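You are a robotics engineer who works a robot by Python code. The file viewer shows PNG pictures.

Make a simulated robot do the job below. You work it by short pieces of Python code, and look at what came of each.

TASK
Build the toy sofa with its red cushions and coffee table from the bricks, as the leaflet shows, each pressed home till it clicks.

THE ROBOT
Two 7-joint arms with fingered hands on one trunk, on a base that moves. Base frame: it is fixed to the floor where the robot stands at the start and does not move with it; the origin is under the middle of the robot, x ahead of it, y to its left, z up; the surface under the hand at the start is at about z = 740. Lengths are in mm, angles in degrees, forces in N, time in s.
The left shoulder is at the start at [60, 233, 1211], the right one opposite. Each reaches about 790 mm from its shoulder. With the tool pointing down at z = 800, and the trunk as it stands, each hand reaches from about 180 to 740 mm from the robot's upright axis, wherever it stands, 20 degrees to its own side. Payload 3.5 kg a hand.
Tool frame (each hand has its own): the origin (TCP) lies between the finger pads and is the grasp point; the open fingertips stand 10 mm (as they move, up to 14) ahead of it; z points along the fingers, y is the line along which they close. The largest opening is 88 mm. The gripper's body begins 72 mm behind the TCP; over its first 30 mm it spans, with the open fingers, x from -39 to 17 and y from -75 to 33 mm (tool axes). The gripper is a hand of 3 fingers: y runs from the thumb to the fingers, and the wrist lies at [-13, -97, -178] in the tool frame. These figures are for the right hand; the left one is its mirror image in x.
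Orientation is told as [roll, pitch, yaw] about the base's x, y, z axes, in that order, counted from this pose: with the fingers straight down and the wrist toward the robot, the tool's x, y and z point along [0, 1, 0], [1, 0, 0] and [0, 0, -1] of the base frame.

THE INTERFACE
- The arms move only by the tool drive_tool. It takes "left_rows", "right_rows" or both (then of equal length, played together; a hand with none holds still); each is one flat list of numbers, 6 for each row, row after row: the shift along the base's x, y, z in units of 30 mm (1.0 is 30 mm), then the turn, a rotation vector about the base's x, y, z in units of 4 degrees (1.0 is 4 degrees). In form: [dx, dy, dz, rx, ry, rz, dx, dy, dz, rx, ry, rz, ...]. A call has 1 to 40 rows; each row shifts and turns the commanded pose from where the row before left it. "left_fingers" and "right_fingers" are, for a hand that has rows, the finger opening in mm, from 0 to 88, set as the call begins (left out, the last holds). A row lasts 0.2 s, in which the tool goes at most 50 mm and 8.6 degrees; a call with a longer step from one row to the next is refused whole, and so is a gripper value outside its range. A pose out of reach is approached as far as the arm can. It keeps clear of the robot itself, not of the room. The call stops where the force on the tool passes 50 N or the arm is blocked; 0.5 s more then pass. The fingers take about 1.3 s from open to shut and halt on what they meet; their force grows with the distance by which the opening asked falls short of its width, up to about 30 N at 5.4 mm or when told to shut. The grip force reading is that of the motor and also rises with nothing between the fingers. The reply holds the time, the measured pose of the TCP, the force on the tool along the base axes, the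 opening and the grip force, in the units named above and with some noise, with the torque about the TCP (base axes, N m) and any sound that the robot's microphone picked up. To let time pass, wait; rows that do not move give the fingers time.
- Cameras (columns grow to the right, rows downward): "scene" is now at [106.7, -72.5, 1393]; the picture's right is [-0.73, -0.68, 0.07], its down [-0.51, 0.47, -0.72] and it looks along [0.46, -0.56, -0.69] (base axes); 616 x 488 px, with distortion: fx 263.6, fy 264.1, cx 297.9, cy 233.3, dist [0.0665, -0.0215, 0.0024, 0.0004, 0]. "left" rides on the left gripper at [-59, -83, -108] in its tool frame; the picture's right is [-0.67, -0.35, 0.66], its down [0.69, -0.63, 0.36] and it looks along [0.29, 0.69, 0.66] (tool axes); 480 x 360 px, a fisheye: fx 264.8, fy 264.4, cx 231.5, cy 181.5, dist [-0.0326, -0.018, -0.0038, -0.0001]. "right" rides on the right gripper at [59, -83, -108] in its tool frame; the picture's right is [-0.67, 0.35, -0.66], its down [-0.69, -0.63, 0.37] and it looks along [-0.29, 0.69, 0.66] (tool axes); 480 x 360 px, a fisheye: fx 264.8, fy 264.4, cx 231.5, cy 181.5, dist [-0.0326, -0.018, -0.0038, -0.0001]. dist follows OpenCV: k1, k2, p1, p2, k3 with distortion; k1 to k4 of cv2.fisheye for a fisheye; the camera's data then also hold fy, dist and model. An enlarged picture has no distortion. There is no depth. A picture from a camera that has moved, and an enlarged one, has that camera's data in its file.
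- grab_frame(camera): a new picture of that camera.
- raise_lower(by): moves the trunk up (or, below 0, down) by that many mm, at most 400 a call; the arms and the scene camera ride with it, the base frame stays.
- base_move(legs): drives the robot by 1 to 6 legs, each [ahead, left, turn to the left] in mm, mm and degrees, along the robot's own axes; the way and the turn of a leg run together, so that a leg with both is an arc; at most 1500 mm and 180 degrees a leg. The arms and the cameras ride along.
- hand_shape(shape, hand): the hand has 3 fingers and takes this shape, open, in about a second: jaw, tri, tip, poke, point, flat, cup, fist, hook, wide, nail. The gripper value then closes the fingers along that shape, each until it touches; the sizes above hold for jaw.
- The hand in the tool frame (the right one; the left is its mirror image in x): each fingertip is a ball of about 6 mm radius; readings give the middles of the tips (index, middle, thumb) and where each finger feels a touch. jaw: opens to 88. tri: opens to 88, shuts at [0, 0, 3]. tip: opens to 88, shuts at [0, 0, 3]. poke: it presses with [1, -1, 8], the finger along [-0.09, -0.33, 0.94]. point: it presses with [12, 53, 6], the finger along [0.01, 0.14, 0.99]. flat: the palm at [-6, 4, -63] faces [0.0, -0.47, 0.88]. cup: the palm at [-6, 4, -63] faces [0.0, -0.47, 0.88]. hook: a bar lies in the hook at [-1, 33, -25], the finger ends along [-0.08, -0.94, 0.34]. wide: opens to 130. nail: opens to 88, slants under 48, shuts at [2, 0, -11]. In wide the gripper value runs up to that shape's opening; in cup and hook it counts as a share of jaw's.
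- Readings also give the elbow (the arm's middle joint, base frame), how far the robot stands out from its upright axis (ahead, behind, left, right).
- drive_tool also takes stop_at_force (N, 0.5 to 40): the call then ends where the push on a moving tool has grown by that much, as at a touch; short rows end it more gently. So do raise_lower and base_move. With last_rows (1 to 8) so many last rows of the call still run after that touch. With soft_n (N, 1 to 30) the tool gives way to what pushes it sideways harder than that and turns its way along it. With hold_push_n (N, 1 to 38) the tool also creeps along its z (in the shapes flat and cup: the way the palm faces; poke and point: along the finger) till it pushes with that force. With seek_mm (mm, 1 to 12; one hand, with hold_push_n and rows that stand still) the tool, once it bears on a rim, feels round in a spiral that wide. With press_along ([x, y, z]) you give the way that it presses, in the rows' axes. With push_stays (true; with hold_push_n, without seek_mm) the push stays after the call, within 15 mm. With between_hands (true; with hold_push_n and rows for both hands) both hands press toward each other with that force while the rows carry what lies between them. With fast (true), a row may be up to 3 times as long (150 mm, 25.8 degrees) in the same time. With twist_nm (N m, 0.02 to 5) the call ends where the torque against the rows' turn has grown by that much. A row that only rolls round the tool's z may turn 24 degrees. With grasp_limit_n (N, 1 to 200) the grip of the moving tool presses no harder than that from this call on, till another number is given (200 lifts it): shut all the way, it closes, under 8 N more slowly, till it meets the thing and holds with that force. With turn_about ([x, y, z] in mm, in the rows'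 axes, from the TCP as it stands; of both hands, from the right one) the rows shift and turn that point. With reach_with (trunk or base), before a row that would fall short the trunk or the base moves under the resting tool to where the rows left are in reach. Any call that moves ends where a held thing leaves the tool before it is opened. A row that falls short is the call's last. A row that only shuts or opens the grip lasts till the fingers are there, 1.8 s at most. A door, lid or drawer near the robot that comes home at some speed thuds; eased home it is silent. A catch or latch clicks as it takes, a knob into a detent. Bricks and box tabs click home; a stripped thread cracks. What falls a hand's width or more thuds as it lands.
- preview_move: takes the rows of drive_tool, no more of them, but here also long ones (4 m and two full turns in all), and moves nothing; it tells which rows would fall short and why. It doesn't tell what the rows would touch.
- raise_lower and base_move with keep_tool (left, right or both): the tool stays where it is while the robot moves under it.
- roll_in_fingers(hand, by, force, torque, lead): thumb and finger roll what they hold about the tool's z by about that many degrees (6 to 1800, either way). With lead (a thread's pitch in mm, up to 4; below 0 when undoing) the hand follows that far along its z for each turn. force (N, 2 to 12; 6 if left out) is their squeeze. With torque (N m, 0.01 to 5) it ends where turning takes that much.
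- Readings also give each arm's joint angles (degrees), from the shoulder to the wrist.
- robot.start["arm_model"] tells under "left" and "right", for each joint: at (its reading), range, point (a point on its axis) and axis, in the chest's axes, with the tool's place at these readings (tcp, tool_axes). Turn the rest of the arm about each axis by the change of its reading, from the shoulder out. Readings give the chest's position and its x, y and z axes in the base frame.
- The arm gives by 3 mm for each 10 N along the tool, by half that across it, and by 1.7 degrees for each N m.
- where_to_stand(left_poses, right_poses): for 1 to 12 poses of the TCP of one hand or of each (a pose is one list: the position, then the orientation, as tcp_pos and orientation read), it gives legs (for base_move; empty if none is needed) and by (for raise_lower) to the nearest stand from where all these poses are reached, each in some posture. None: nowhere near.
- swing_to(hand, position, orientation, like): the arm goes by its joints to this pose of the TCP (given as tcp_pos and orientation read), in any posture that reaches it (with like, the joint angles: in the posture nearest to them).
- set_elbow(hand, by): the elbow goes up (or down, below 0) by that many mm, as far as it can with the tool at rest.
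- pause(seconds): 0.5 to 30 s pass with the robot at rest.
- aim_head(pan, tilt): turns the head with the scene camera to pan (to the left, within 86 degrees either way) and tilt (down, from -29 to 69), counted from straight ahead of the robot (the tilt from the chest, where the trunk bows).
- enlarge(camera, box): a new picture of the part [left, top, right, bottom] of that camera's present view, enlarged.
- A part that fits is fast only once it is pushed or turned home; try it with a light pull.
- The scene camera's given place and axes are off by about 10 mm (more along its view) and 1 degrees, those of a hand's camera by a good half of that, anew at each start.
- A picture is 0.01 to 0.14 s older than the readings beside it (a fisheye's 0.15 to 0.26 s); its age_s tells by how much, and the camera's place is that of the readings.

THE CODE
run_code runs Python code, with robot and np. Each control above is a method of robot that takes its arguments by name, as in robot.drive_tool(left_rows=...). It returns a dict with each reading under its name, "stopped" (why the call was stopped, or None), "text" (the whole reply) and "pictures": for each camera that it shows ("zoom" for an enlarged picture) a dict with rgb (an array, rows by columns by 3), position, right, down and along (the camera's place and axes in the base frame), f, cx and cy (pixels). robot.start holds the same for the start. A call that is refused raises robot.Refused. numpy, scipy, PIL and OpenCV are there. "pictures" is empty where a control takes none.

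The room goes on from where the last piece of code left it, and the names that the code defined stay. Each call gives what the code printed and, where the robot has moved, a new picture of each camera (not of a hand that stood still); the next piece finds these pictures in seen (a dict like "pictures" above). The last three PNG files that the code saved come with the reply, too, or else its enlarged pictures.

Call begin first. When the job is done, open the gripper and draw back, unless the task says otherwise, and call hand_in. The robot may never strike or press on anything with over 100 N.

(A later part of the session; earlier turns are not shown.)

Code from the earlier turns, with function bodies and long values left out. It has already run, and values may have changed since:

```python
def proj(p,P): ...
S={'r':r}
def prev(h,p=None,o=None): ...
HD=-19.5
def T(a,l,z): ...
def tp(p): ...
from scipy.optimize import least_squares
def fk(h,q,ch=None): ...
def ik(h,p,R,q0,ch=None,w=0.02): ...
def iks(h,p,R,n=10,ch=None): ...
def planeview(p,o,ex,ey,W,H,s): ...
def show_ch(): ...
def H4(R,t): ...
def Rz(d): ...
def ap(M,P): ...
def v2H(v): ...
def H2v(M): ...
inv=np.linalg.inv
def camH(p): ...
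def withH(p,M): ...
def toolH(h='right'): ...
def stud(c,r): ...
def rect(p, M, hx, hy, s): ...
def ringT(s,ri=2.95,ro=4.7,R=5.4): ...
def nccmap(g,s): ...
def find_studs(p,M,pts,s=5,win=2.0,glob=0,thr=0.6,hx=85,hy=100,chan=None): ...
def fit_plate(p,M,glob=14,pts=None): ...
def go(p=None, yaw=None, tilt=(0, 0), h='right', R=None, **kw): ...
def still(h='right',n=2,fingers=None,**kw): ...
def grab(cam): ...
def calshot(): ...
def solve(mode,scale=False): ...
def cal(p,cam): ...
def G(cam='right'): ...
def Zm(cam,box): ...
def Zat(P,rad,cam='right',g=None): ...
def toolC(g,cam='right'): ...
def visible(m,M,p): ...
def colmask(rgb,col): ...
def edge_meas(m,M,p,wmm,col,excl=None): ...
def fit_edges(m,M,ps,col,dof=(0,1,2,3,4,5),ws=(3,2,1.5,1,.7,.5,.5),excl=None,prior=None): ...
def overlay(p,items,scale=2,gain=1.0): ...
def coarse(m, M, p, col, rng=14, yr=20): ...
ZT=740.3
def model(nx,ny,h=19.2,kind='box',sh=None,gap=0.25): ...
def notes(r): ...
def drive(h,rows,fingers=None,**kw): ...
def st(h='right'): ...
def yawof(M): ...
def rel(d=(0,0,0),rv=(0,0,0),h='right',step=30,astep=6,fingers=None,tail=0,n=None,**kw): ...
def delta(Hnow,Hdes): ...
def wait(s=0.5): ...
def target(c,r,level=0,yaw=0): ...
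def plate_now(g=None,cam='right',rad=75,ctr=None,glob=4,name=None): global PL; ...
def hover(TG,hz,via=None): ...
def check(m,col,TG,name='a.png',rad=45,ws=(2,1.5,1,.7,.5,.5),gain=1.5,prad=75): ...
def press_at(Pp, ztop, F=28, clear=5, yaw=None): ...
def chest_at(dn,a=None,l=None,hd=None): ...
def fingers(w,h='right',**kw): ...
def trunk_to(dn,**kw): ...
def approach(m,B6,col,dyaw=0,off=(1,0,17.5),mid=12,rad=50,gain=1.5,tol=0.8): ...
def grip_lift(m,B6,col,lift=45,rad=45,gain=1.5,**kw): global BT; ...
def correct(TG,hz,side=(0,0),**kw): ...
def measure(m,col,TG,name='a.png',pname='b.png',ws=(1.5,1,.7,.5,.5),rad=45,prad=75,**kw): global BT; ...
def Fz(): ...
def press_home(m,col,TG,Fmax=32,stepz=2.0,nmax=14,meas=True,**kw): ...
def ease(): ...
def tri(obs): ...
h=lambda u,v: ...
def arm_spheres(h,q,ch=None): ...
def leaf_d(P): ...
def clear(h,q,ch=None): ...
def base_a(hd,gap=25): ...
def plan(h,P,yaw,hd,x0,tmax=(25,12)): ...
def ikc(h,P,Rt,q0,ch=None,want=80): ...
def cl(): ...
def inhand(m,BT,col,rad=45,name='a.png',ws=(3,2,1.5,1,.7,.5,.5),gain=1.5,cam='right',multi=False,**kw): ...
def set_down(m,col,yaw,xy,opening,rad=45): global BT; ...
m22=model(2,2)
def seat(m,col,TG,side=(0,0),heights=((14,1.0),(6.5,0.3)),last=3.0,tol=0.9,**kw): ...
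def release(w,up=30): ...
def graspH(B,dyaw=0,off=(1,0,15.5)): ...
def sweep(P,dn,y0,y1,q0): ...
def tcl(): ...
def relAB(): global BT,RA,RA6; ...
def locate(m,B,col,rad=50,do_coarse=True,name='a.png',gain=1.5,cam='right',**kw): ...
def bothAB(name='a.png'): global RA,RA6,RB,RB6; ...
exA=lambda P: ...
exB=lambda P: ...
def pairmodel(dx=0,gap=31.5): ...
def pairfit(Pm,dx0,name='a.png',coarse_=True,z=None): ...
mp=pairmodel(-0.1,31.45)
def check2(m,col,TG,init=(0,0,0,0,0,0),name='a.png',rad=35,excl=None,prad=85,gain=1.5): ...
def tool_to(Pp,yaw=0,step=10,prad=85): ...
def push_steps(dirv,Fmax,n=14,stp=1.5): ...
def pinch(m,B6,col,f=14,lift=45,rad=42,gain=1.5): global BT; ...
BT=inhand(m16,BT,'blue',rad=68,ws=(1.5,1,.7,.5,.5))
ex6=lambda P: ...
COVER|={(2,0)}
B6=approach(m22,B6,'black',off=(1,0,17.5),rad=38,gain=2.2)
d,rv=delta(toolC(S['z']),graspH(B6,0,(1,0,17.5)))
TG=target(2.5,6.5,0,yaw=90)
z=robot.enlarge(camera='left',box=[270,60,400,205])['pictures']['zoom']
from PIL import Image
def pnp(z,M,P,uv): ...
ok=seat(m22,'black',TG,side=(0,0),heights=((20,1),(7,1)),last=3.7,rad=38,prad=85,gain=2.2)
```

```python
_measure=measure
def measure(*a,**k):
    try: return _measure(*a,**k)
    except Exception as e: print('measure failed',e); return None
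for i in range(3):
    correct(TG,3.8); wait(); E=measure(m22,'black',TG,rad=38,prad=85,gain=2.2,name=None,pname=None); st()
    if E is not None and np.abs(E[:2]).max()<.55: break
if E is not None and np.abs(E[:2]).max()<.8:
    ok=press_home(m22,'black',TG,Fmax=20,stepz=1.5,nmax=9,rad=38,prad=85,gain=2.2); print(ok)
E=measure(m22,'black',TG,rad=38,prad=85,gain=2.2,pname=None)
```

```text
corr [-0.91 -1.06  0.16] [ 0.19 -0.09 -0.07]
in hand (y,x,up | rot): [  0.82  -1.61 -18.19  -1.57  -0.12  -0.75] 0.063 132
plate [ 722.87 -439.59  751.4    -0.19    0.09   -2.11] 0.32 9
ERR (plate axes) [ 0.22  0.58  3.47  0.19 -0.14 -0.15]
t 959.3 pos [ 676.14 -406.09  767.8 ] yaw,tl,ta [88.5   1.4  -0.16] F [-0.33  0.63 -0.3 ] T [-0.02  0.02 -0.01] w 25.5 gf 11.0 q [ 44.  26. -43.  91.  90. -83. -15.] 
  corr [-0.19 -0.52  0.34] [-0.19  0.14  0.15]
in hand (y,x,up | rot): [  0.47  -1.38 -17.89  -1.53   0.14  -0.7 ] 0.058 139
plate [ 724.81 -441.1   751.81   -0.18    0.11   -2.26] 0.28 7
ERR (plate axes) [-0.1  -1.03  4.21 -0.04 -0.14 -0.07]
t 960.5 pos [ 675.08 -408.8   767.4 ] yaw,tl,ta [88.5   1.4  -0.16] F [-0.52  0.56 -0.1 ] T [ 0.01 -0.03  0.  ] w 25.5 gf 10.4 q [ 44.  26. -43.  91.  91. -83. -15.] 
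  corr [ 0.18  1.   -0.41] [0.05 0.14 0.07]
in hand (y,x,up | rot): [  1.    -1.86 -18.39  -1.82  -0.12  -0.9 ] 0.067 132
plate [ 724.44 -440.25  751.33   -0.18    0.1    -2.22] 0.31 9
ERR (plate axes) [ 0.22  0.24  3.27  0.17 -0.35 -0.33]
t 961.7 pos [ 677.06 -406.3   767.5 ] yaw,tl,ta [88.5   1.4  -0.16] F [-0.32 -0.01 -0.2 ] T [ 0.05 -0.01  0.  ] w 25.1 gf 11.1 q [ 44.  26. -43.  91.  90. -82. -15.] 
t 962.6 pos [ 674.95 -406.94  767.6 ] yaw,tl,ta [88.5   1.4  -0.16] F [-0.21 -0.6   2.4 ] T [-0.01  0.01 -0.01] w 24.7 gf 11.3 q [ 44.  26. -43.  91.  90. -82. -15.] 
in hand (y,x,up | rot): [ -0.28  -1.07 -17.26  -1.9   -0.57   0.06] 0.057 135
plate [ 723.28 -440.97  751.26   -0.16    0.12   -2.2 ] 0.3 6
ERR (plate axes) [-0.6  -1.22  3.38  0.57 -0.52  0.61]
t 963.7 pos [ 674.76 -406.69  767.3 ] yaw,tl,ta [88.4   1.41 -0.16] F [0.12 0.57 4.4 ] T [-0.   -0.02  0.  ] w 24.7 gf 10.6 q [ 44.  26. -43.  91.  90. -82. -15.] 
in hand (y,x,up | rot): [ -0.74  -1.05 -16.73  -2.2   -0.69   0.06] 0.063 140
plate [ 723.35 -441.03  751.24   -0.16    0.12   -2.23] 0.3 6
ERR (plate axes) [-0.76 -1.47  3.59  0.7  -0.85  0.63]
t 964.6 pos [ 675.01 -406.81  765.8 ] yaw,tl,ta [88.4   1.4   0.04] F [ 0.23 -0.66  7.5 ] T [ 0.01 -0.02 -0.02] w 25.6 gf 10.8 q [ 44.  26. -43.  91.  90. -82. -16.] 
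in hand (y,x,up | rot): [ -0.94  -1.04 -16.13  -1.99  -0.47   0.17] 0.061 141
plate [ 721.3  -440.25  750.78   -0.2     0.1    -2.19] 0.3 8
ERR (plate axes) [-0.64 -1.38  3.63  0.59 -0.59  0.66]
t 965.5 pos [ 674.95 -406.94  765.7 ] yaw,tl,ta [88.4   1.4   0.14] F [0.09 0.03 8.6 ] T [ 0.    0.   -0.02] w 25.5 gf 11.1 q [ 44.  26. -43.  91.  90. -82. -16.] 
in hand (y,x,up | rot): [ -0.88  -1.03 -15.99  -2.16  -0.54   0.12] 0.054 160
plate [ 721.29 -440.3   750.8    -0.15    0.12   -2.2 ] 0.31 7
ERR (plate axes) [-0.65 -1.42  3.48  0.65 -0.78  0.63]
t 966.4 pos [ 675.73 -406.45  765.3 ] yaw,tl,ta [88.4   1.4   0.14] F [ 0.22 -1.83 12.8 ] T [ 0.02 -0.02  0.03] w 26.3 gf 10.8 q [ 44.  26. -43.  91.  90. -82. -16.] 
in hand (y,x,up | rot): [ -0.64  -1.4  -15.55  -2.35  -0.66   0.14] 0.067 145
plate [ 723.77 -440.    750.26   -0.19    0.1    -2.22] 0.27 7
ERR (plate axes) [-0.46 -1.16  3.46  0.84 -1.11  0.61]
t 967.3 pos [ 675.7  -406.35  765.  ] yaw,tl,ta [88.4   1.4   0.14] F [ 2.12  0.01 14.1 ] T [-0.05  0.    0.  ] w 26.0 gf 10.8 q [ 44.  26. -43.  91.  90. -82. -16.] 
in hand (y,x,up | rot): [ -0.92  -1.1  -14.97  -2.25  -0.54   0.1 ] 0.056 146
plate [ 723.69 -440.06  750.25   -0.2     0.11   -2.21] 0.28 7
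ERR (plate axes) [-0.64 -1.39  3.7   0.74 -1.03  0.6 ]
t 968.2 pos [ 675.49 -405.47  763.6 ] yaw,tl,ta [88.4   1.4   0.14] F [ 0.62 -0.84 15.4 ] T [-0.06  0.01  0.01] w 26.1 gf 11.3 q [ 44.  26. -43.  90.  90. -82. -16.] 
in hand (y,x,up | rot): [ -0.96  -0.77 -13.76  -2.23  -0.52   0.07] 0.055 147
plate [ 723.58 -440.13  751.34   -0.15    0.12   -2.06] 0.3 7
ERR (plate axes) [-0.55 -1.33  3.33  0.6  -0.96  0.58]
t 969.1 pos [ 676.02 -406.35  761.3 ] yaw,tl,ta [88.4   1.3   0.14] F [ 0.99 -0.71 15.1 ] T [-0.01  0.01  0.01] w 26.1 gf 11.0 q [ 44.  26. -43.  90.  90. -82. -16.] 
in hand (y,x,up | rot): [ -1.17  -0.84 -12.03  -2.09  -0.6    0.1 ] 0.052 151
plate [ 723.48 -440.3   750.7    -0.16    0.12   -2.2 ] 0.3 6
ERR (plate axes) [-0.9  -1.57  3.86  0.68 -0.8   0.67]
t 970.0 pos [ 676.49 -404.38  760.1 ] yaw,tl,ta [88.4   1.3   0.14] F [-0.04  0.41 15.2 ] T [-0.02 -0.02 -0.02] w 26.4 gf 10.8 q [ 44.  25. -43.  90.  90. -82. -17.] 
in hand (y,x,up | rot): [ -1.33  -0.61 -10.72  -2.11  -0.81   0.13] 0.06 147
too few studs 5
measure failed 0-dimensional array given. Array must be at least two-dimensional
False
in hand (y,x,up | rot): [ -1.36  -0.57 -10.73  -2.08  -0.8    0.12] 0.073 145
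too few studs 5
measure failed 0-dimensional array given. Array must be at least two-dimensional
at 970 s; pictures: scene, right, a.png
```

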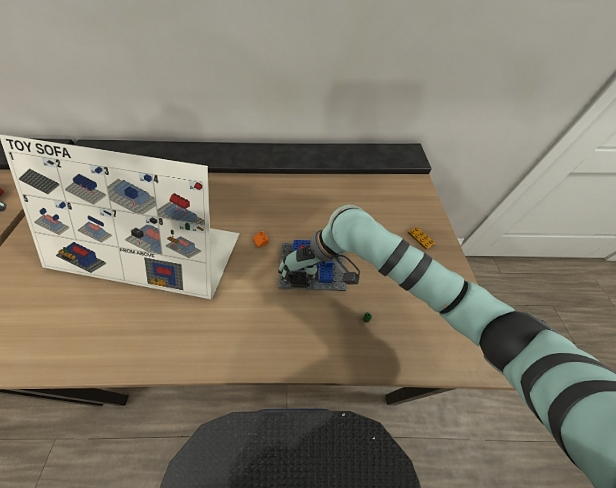

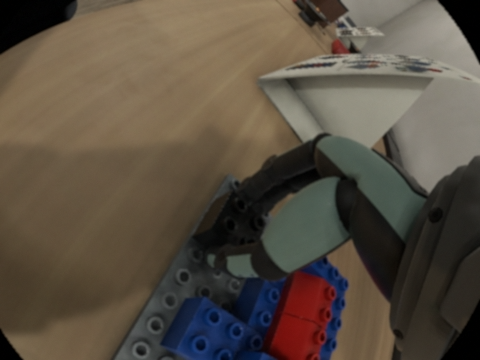

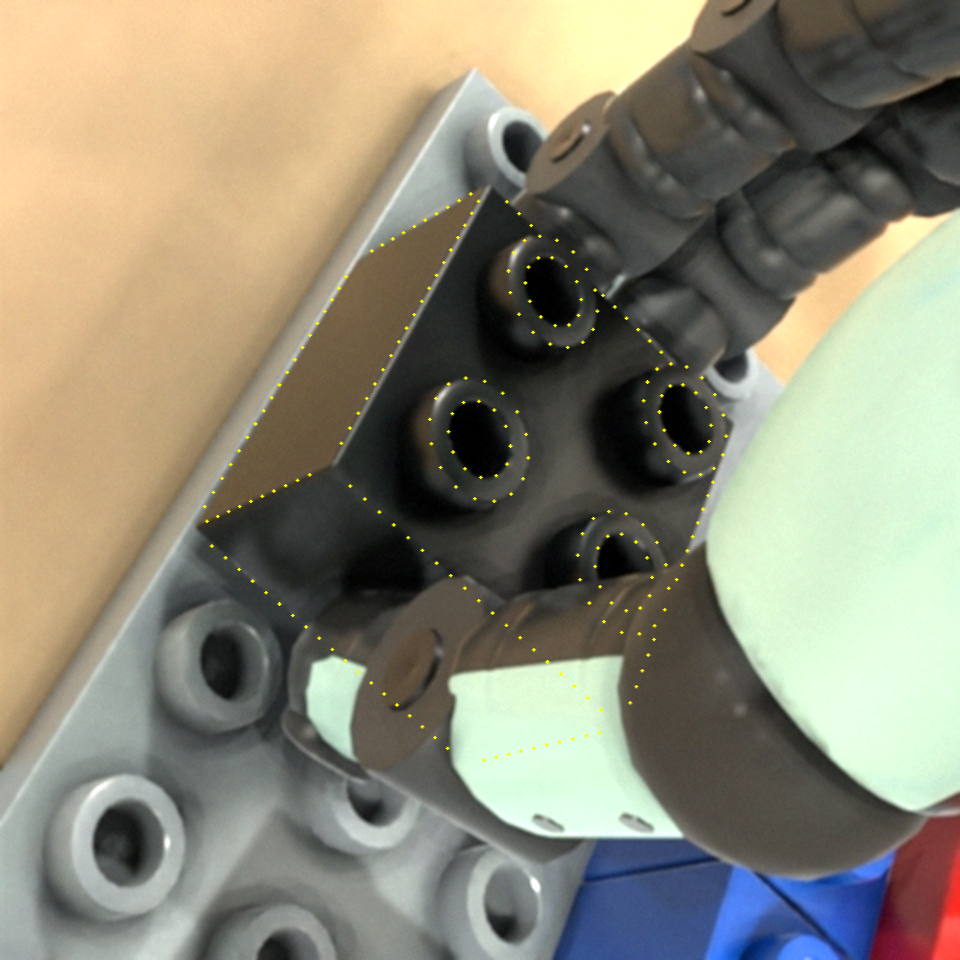

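```python
ease(); BT=inhand(m22,BT,'black',rad=38,gain=2.2,name=None); Bw=toolC(S['g'])@BT
fingers(42); wait()
B,B6=locate(m22,Bw,'black',rad=38,gain=2.2,do_coarse=False)
for i in range(2):
    d,rv=delta(toolC(S['z']),graspH(B6,0,(1,0,18))); print(d,rv); rel(d,rv,step=4,tail=2); wait()
    B,B6=locate(m22,B6,'black',rad=38,gain=2.2,do_coarse=False)
pinch(m22,B6,'black',f=13,lift=6,rad=38,gain=2.2)
E=measure(m22,'black',TG,rad=38,prad=85,gain=2.2)
```

```text
t 972.0 pos [ 676.36 -406.12  762.  ] yaw,tl,ta [88.4   1.4  -0.06] F [-0.12 -0.26  0.1 ] T [-0.04  0.03  0.01] w 25.0 gf 10.7 q [ 44.  26. -43.  90.  90. -82. -16.] 
in hand (y,x,up | rot): [  2.11  -2.66 -15.07  -3.08  -2.42  -0.08] 0.092 127
located [ 676.28 -406.47  749.17    0.07   -1.88   88.96] 0.083 129
[-0.11 -0.15  5.15] [ 0.02 -1.45  0.55]
located [ 676.57 -405.7   750.38   -0.27   -1.31   89.17] 0.07 154
[-0.56 -0.42  0.66] [ 0.11 -0.15 -0.14]
located [ 675.06 -407.64  749.95   -0.19   -1.09   89.17] 0.062 144
t 978.6 pos [ 674.98 -406.72  768.8 ] yaw,tl,ta [88.9 -0.2 -0.2] F [-0.19  0.25 -0.8 ] T [-0.03 -0.02 -0.03] w 29.0 gf 5.1 q [ 44.  26. -43.  93.  89. -82. -15.] 
[[5.1, 14.0, 2.2], [-9.5, 14.4, 3.8], [0.1, -16.9, 2.6]] [[4.9, 18.1, 1.7], [-9.8, 18.9, 2.7], [0.1, -22.3, 1.6]]
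t 980.3 pos [ 674.98 -406.72  768.8 ] yaw,tl,ta [88.9 -0.2 -0.2] F [-0.26  0.12 -0.2 ] T [ 0.01 -0.01 -0.01] w 26.3 gf 13.4 q [ 44.  26. -43.  93.  89. -82. -15.] 
[[4.8, 14.6, 2.5], [-10.0, 13.8, 2.7], [0.2, -16.4, 2.0]] [[4.9, 18.1, 1.7], [-9.9, 18.1, 2.4], [0.4, -21.2, 2.0]]
t 981.3 pos [ 673.97 -406.54  772.9 ] yaw,tl,ta [88.9 -0.2 -0.2] F [-0.02 -0.54  0.3 ] T [ 0.01 -0.02 -0.03] w 26.3 gf 12.6 q [ 44.  27. -43.  94.  89. -82. -14.] 
in hand (y,x,up | rot): [  0.22  -1.82 -18.22  -0.29  -1.39  -0.11] 0.06 146
in hand (y,x,up | rot): [  0.2   -1.78 -18.19  -0.23  -1.39  -0.08] 0.062 166
plate [ 724.66 -439.82  750.49   -0.19    0.08   -2.15] 0.28 10
ERR (plate axes) [-0.57 -1.61  9.58  1.39 -0.53  0.85]
at 981 s; pictures: scene, right, a.png, b.png
```

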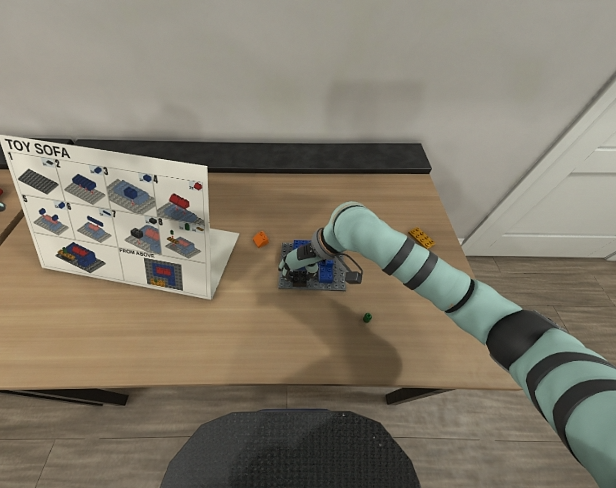

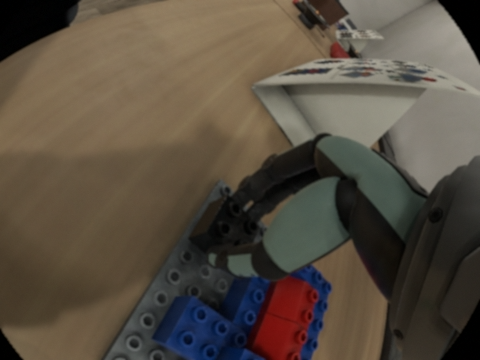

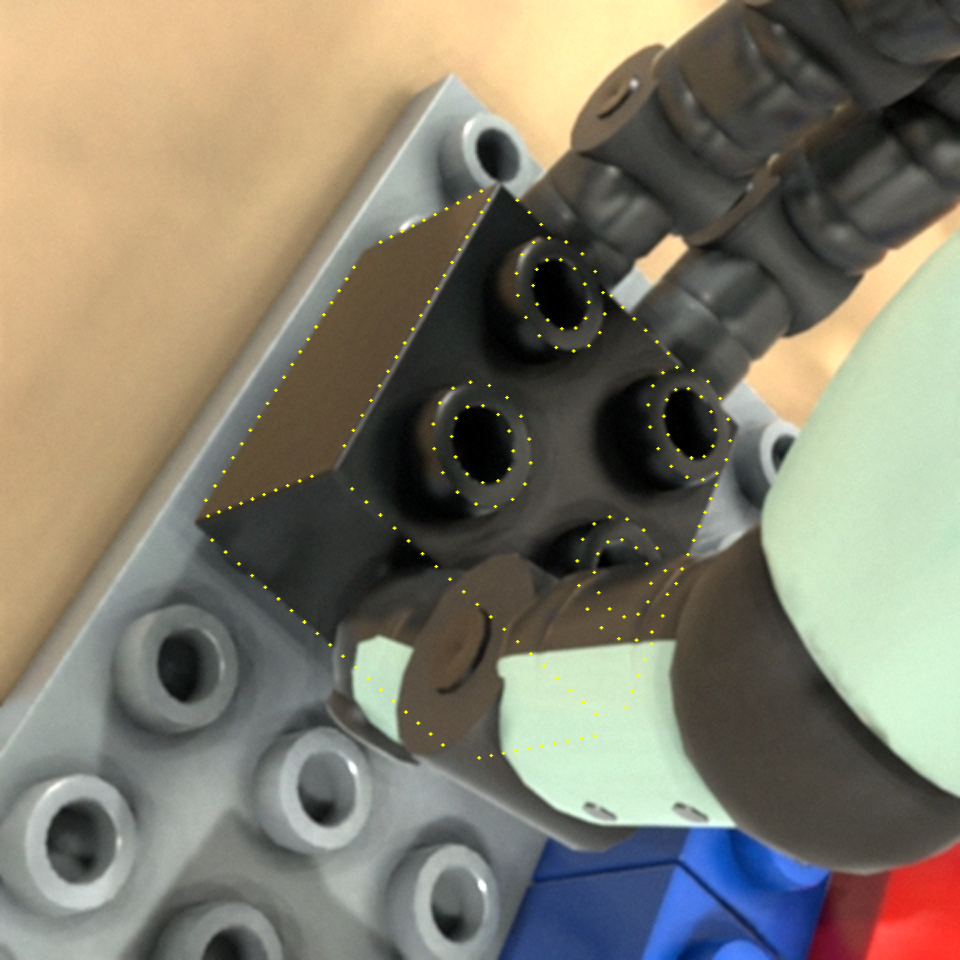

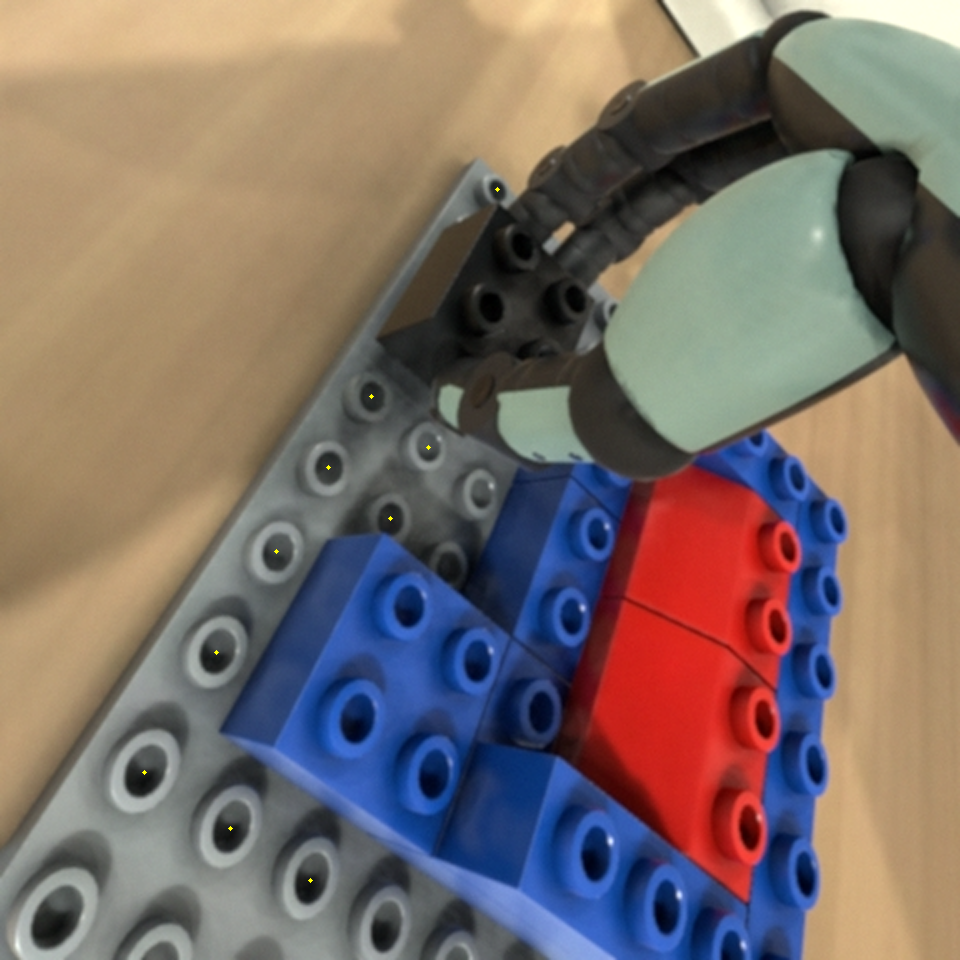

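```python
def insert(m,col,TG,Fmax=20,nmax=14,tol=0.75,**kw):
    kw=dict(kw,name=None,pname=None); E=S['E']
    for i in range(nmax):
        F=Fz(); lat=np.hypot(*E[:2]) if E is not None else 0
        if E is not None and E[2]>2.2 and lat>tol:
            d=S['M'][:3,:3]@np.r_[-E[:2]*0.8,0]; d[2]=1.2 if F>5 else (-1 if F<1.2 else 0)
            print('  lateral',d); r=rel(d,tail=3)
        else:
            if F>Fmax-3: return False
            r=rel([0,0,-1.3],tail=3)
        st()
        if 'click' in r['text']: return True
        E=measure(m,col,TG,**kw)
    return False
kwb=dict(rad=38,prad=85,gain=2.2)
correct(TG,5.5); wait(); measure(m22,'black',TG,name=None,pname=None,**kwb)
correct(TG,4.0); wait(); measure(m22,'black',TG,name=None,pname=None,**kwb); st()
ok=insert(m22,'black',TG,Fmax=17,nmax=12,**kwb); print(ok)
E=measure(m22,'black',TG,pname=None,**kwb)
```

```text
corr [ 0.81  2.04 -4.07] [-1.37  0.58 -0.85]
in hand (y,x,up | rot): [ -0.09  -1.66 -17.95  -0.3   -1.15  -0.14] 0.07 154
plate [ 723.55 -440.77  750.95   -0.16    0.1    -2.25] 0.29 9
ERR (plate axes) [-0.32  0.44  6.02  0.04 -0.08  0.34]
  corr [ 0.32 -0.44 -2.02] [-0.03  0.08 -0.34]
in hand (y,x,up | rot): [ -0.28  -1.43 -17.77  -0.05  -1.11  -0.06] 0.072 135
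plate [ 722.44 -439.28  751.45   -0.18    0.1    -2.15] 0.3 10
ERR (plate axes) [ 0.21 -0.89  4.61 -0.02  0.33 -0.1 ]
t 983.7 pos [ 676.56 -406.37  768.4 ] yaw,tl,ta [87.8   0.45 -1.18] F [ 0.62 -0.84  0.2 ] T [-0.02 -0.02 -0.03] w 26.3 gf 13.0 q [ 45.  26. -44.  92.  88. -82. -13.] 
  lateral [-0.14  0.72 -1.  ]
t 984.6 pos [ 675.67 -404.77  768.  ] yaw,tl,ta [87.8   0.45 -1.18] F [-0.67  0.4   0.2 ] T [ 0.02 -0.02 -0.03] w 26.3 gf 12.8 q [ 45.  26. -44.  92.  88. -82. -13.] 
in hand (y,x,up | rot): [ -0.14  -1.53 -17.88  -0.17  -1.09  -0.15] 0.065 138
plate [ 722.05 -440.63  750.51   -0.19    0.1    -2.17] 0.32 10
ERR (plate axes) [ 0.15  0.16  3.18 -0.11  0.17 -0.26]
t 985.5 pos [ 676.68 -404.63  766.7 ] yaw,tl,ta [87.8   0.45 -1.18] F [-1.77 -0.1   2.7 ] T [-0.01  0.02 -0.01] w 26.3 gf 12.6 q [ 45.  26. -44.  92.  88. -82. -14.] 
in hand (y,x,up | rot): [  0.02  -1.48 -17.7    0.06  -1.31  -0.2 ] 0.074 135
plate [ 724.   -440.28  751.15   -0.16    0.09   -2.16] 0.24 9
ERR (plate axes) [ 0.39  0.32  2.64  0.23  0.37 -0.33]
t 986.4 pos [ 676.45 -404.28  766.2 ] yaw,tl,ta [87.8   0.45 -1.18] F [-0.47 -0.48  5.5 ] T [-0.02  0.    0.  ] w 26.3 gf 13.6 q [ 45.  26. -44.  92.  88. -82. -14.] 
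in hand (y,x,up | rot): [  0.08  -1.79 -17.65  -0.04  -1.31  -0.15] 0.072 129
plate [ 722.61 -440.66  751.34   -0.17    0.1    -2.11] 0.24 8
ERR (plate axes) [ 0.54  0.72  2.09  0.26  0.18 -0.26]
t 987.3 pos [ 675.8  -404.83  765.4 ] yaw,tl,ta [87.7   0.34 -1.09] F [ 0.11 -0.92  8.7 ] T [-0.01 -0.   -0.01] w 26.3 gf 13.5 q [ 45.  26. -44.  92.  88. -82. -14.] 
in hand (y,x,up | rot): [ -0.54  -1.57 -16.74  -0.2   -1.06  -0.07] 0.058 136
plate [ 722.55 -440.55  751.38   -0.18    0.1    -2.08] 0.25 8
ERR (plate axes) [ 0.26  0.11  2.54  0.03 -0.01 -0.22]
t 988.4 pos [ 675.99 -405.08  764.7 ] yaw,tl,ta [87.7   0.34 -1.09] F [-0.43 -0.58  8.9 ] T [-0.02  0.   -0.02] w 26.4 gf 12.8 q [ 44.  26. -44.  92.  88. -82. -14.] 
in hand (y,x,up | rot): [ -1.05  -1.16 -16.19   0.08  -0.98   0.03] 0.071 158
plate [ 722.91 -441.25  751.03   -0.15    0.12   -2.17] 0.24 7
ERR (plate axes) [-0.25 -0.39  2.06 -0.14  0.31 -0.09]
t 989.3 pos [ 675.73 -404.33  763.9 ] yaw,tl,ta [87.8   0.35 -1.19] F [ 0.86 -1.82  7.9 ] T [-0.05 -0.01 -0.01] w 26.4 gf 13.2 q [ 44.  26. -44.  91.  88. -82. -14.] 
in hand (y,x,up | rot): [ -0.37  -2.21 -17.22  -1.52  -0.16  -0.14] 0.059 141
plate [ 722.04 -440.92  751.03   -0.17    0.1    -2.09] 0.22 8
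ERR (plate axes) [ 0.61  0.58 -0.09 -0.89 -1.27 -0.25]
t 990.2 pos [ 675.87 -405.34  762.  ] yaw,tl,ta [87.9   0.24 -1.19] F [ 0.65 -0.94  8.5 ] T [-0.02  0.02 -0.03] w 26.4 gf 13.2 q [ 44.  26. -44.  91.  88. -82. -14.] 
in hand (y,x,up | rot): [ -0.33  -2.14 -16.88  -0.93  -0.66  -0.14] 0.059 141
plate [ 723.63 -440.41  751.66   -0.2     0.1    -2.1 ] 0.24 8
ERR (plate axes) [ 0.59  0.43 -0.47 -0.41 -0.65 -0.29]
   >> heard: click
t 991.1 pos [ 675.95 -404.67  761.6 ] yaw,tl,ta [87.9   0.24 -1.19] F [ 0.61 -0.53 12.2 ] T [ 0.01 -0.01 -0.01] w 26.5 gf 12.6 q [ 44.  26. -44.  91.  88. -81. -14.] 
True
in hand (y,x,up | rot): [ -0.22  -2.11 -16.6   -0.8   -1.27  -0.09] 0.066 132
plate [ 722.71 -441.11  750.15   -0.21    0.1    -2.12] 0.26 8
ERR (plate axes) [ 0.53  0.5  -0.74  0.25 -0.58 -0.22]
at 991 s; pictures: scene, right, a.png
```

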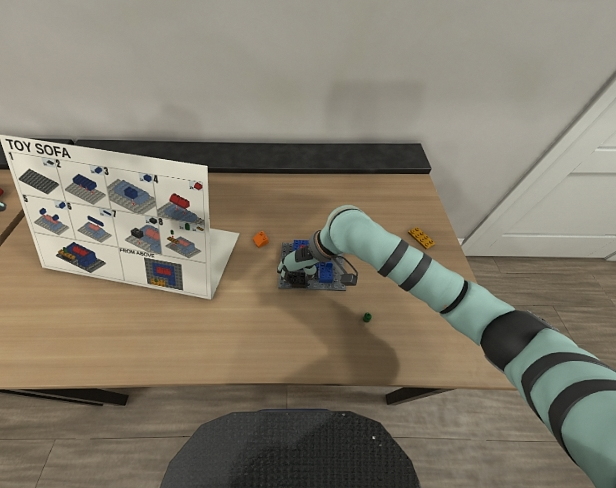

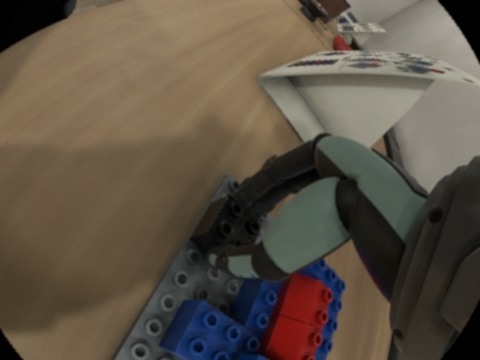

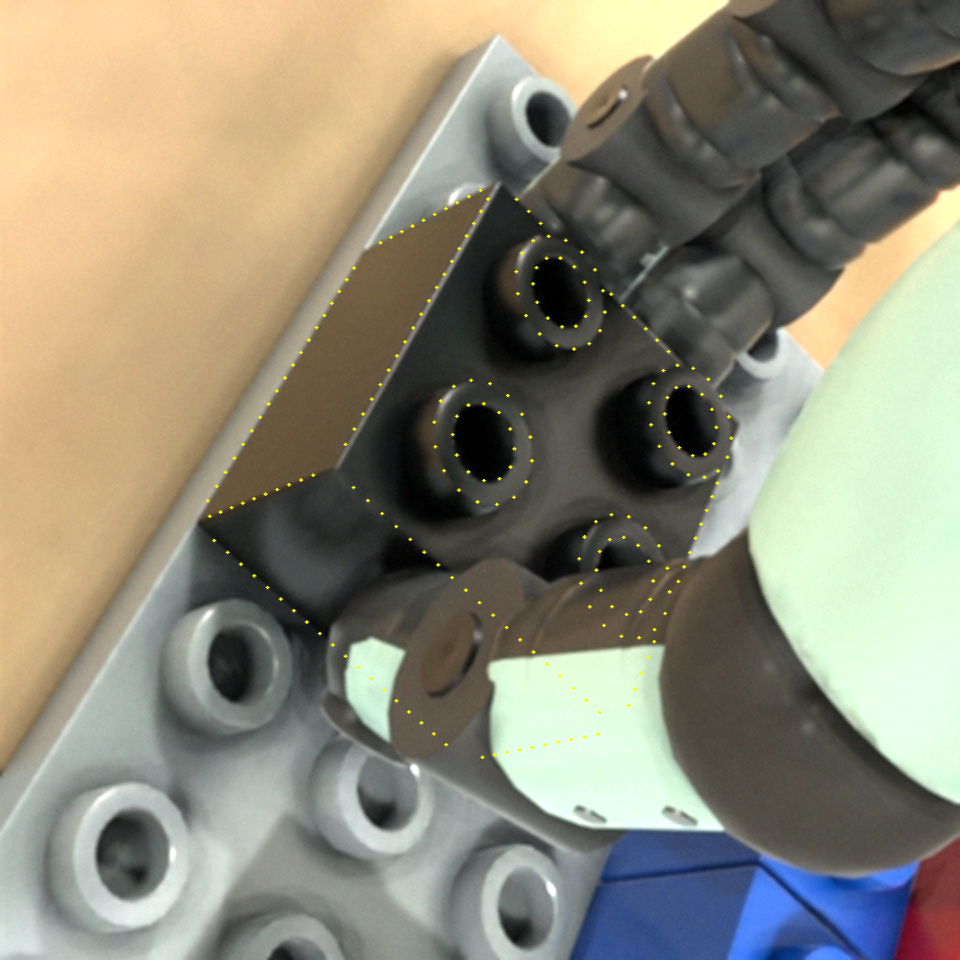

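```python
rel([0,0,-1.2],tail=3); st()
release(42,up=55); st()
check(m22,'black',TG,rad=38,prad=85,gain=2.2,name='b.png')
M=S['M']; PL=H4(Rz(yawof(M)),[M[0,3],M[1,3],750.7]); print(H2v(PL))
COVER|={(c,r) for c in (2,3) for r in (6,7)}
rel([0,0,20]); fingers(82)
go([740,-580,840],50,astep=4); 
trunk_to(180,keep_tool='right')
print(prev('right',T(803,-737,800),[0,0,HD+23])); print(prev('right',T(803,-737,748),[0,0,HD+23]))
go([803,-737,830],23); go([803,-737,795],23); wait(); st(); tcl()
print(mp['dims'])
B,B6=locate(mp,H4(Rz(23),[803,-737,ZT]),'yellow',rad=50,gain=1.2)
```

```text
t 992.0 pos [ 675.86 -404.71  761.5 ] yaw,tl,ta [87.9   0.24 -1.09] F [-0.07 -1.3  13.6 ] T [ 0.03 -0.02  0.  ] w 26.4 gf 12.4 q [ 44.  26. -44.  91.  88. -81. -14.] 
t 994.0 pos [ 674.79 -404.98  763.3 ] yaw,tl,ta [87.8   0.45 -1.28] F [0.09 0.03 1.7 ] T [0.06 0.   0.03] w 25.9 gf 12.8 q [ 44.  26. -44.  92.  88. -82. -14.] 
t 997.3 pos [ 676.35 -405.49  818.  ] yaw,tl,ta [87.7   0.55 -1.18] F [ 0.42 -0.28  0.8 ] T [ 0.01 -0.03 -0.01] w 41.4 gf 0.0 q [ 49.  29. -43.  98.  93. -87.  -6.] 
plate [ 722.34 -440.72  750.77   -0.15    0.1    -2.11] 0.32 15
placed brick vs target [ 0.92 -0.69 -1.71 -0.29 -0.26  0.03] 0.053 200 | z,tilt only [-0.05  0.03 -0.29  0.2   0.29  0.  ] 0.077 162
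[ 722.34 -440.72  750.7     0.      0.     -2.11]
[-180.0, 275.0] [  28.96    4.21 1101.1 ] 11.50772192418719 [560.0, 259.0, 510.0, 526.0] [ 587.89  -12.79 1024.2 ] [ 737.09 -577.9   842.6 ]
every row is in reach
right fingertips at the last pose, as now bent (base frame): [[555.0, -956.0, 795.0], [559.0, -971.0, 795.0], [465.0, -967.0, 798.0]]
every row is in reach
right fingertips at the last pose, as now bent (base frame): [[555.0, -956.0, 743.0], [559.0, -971.0, 743.0], [465.0, -967.0, 746.0]]
t 1005.7 pos [ 802.54 -736.66  792.6 ] yaw,tl,ta [22.9  -0.12 -0.28] F [ 0.24  0.51 -0.4 ] T [-0.03  0.01  0.03] w 81.5 gf 0.1 q [ 34.  56. -16.  92.  81. -72.  18.] 
   table clearance 149 6
(15.75, 15.75, 19.2)
located [ 803.16 -735.97  742.67   -1.78   -5.4    20.17] 0.132 56
at 1006 s; pictures: scene, right, left, b.png, a.png
```

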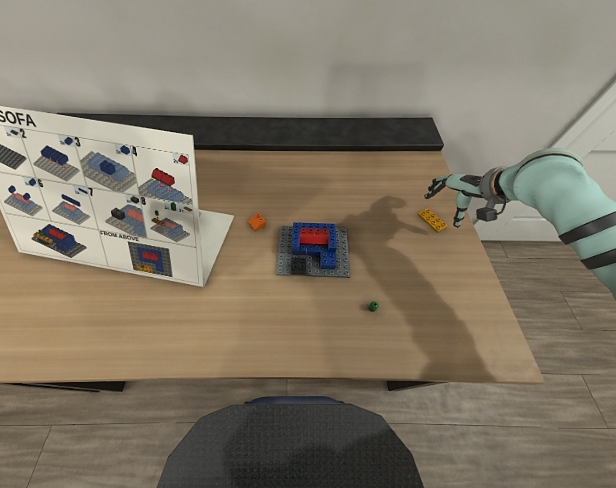

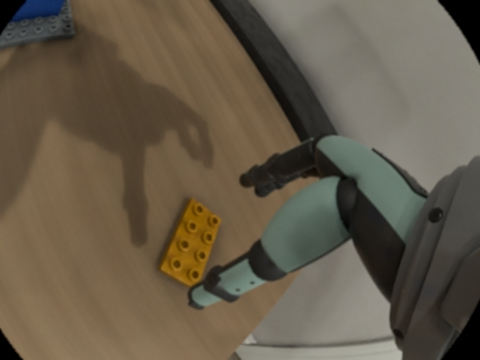

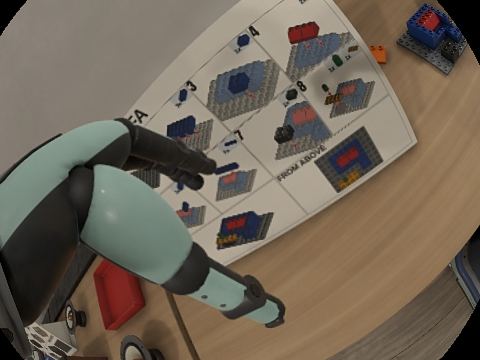

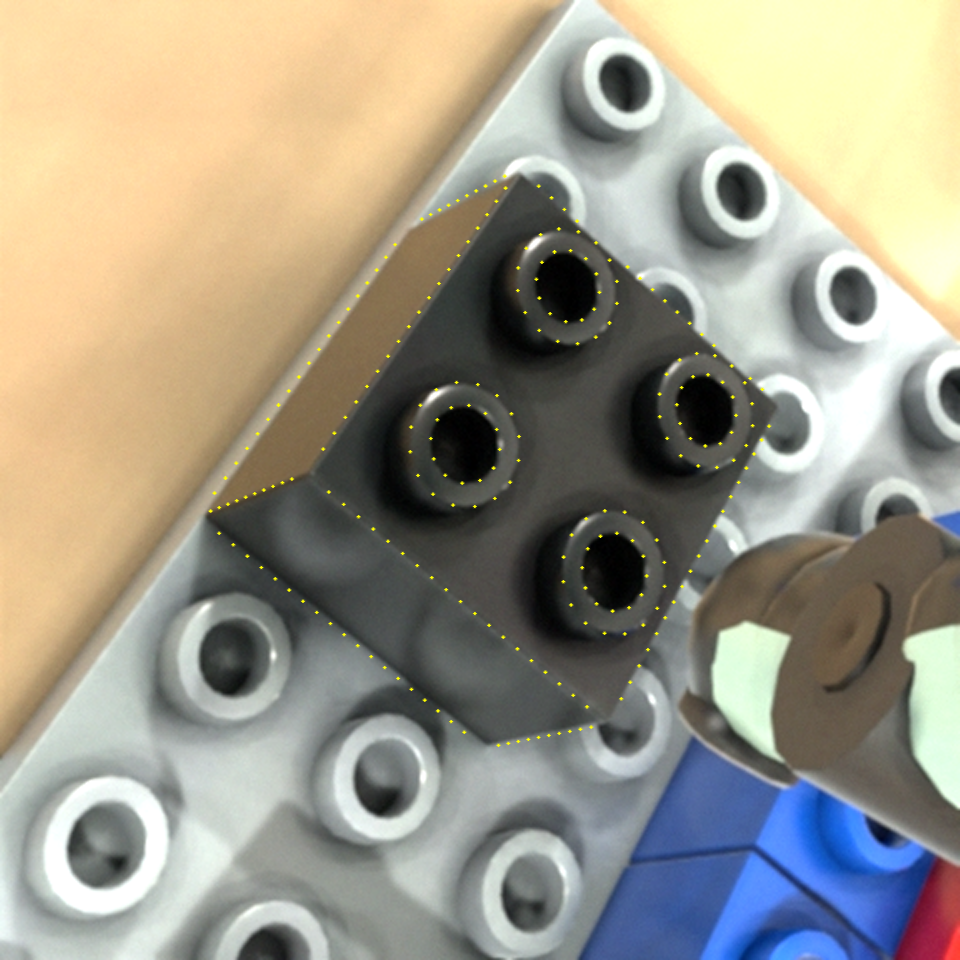

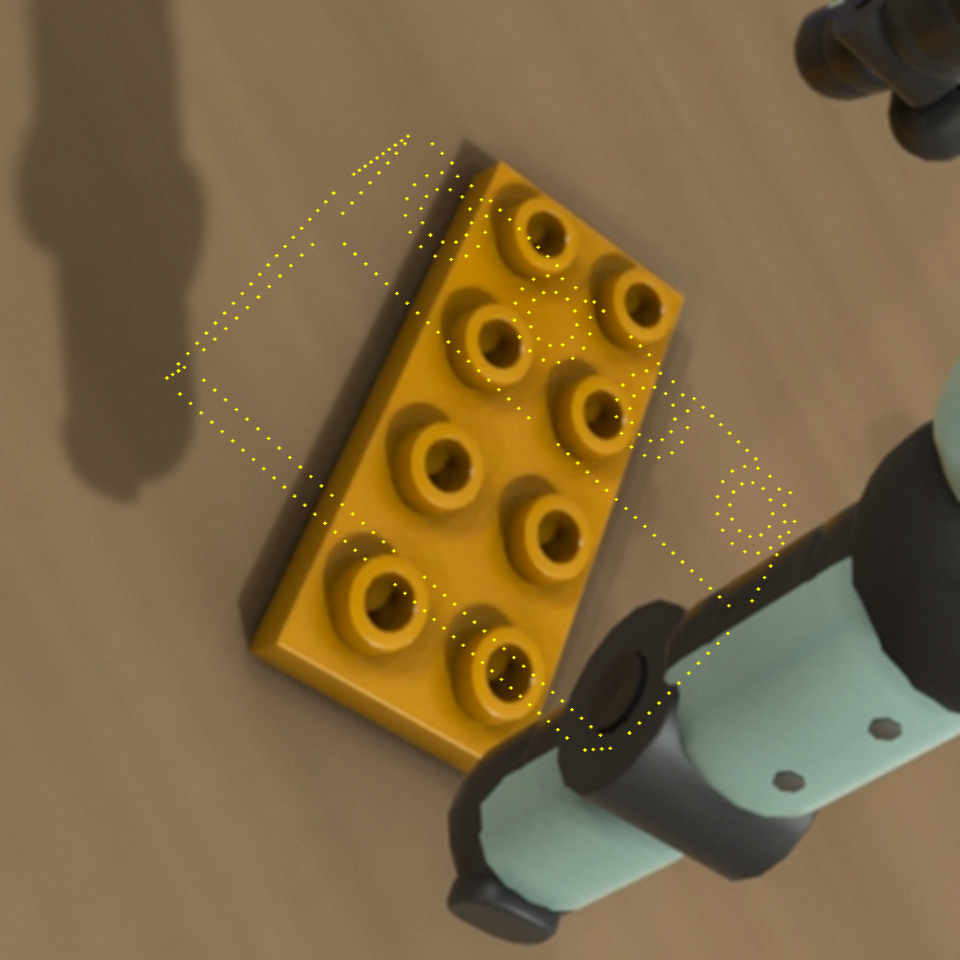

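```python
my=model(4,2,h=6.4)
B,B6=locate(my,H4(Rz(28),[803,-737,ZT]),'yellow',rad=48,gain=1.2)
fingers(72); wait(); print(S['r']['right_fingertips'])
fingers(62); wait(); print(S['r']['right_fingertips'])
fingers(76); wait(); print(S['r']['right_fingertips'])
```

```text
located [ 807.91 -737.51  739.01   -0.72   -0.63   31.72] 0.058 330
[[5.6, 42.0, 3.5], [-9.4, 40.9, 3.4], [-0.1, -41.8, 2.9]]
[[4.8, 36.9, 3.2], [-9.4, 36.9, 2.8], [0.1, -36.5, 3.2]]
[[4.8, 44.4, 4.4], [-8.7, 42.4, 3.8], [-0.6, -45.0, 2.9]]
at 1011 s; pictures: scene, right, a.png
```

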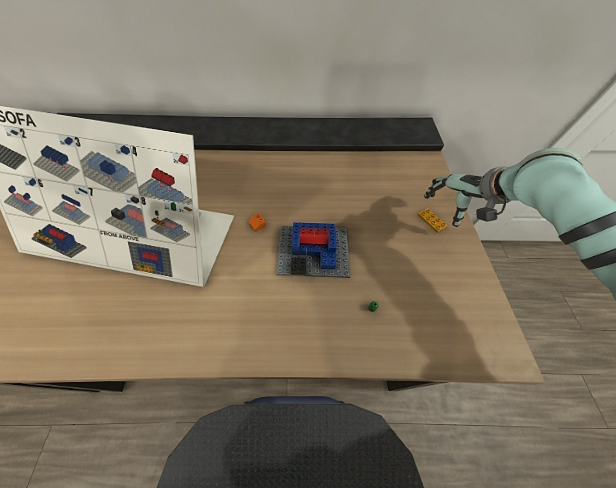

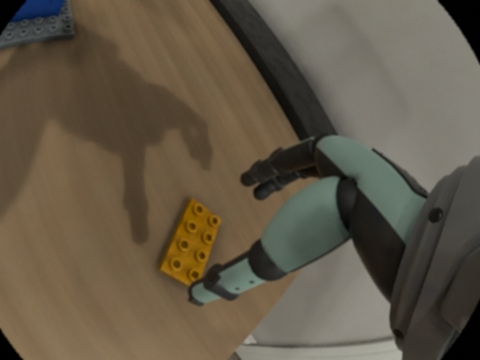

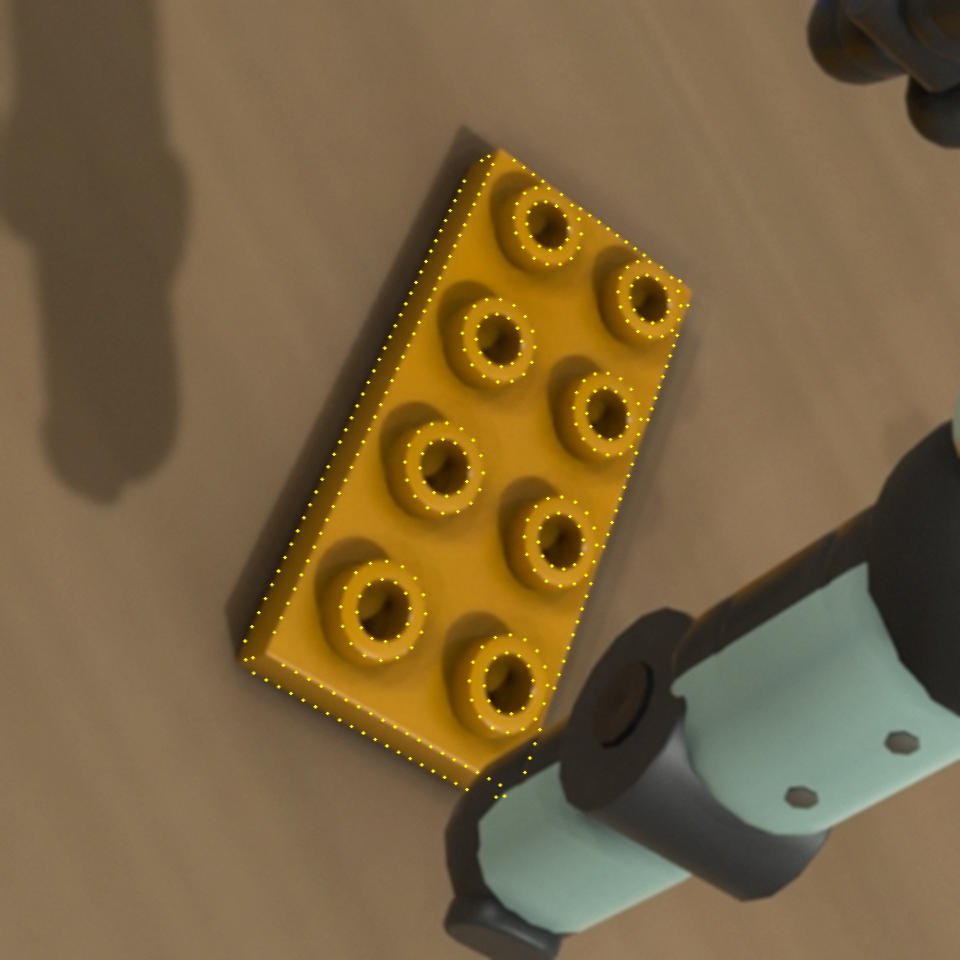

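```python
B6=approach(my,B6,'yellow',off=(1,0,14),rad=48,gain=1.2,mid=10)
for i in range(6):
    r=rel([0,0,-1.2],tail=3); st()
    if Fz()>1.8: break
B,B6=locate(my,B6,'yellow',rad=48,gain=1.2,do_coarse=False)
print(H2v(inv(toolC(S['z']))@B6)[:3], S['r'].get('right_touch'),S['r']['right_fingertips'])
```

```text
located [ 806.8  -737.51  738.65   -0.81   -0.22   31.55] 0.053 296
  to go [  0.07   0.44 -10.9 ] [-0.26 -0.09 -0.02]
located [ 807.25 -737.58  738.26   -0.85   -0.3    31.6 ] 0.058 277
  to go [ 0.53 -0.08 -0.62] [ 0.19 -0.1  -0.04]
t 1015.2 pos [ 806.07 -736.47  754.2 ] yaw,tl,ta [31.6   0.17 -0.1 ] F [-0.29  0.53 -0.1 ] T [-0.02  0.    0.01] w 77.2 gf 0.1 q [ 34.  52. -16.  84.  85. -70.  -1.] 
t 1016.1 pos [ 806.43 -736.87  753.2 ] yaw,tl,ta [31.6   0.26 -0.16] F [-0.22 -0.29  0.2 ] T [ 0.02 -0.    0.  ] w 77.2 gf 0.0 q [ 34.  52. -16.  84.  85. -70.  -1.] 
t 1017.0 pos [ 806.47 -737.28  750.6 ] yaw,tl,ta [31.6   0.26 -0.16] F [-0.26  0.12 -0.1 ] T [-0.06  0.01 -0.01] w 77.2 gf 0.1 q [ 34.  52. -16.  84.  85. -70.  -1.] 
t 1017.9 pos [ 806.38 -735.83  751.2 ] yaw,tl,ta [31.6   0.26 -0.16] F [ 0.4   0.36 -0.9 ] T [0. 0. 0.] w 77.2 gf 0.0 q [ 34.  52. -16.  83.  85. -69.  -1.] 
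t 1018.9 pos [ 806.48 -736.43  749.1 ] yaw,tl,ta [31.6   0.03 -0.14] F [-0.78 -0.49  1.5 ] T [ 0.03 -0.11 -0.01] w 77.2 gf 0.0 q [ 34.  51. -16.  83.  85. -69.  -2.] 
located [ 808.08 -738.15  737.64   -0.96   -0.34   31.51] 0.06 276
[-0.85  0.25 10.68] [None, [-6.9, 45.2, 9.9], None] [[4.8, 44.4, 4.4], [-8.5, 43.9, 3.4], [-0.6, -45.0, 2.9]]
at 1019 s; pictures: scene, right, a.png
```

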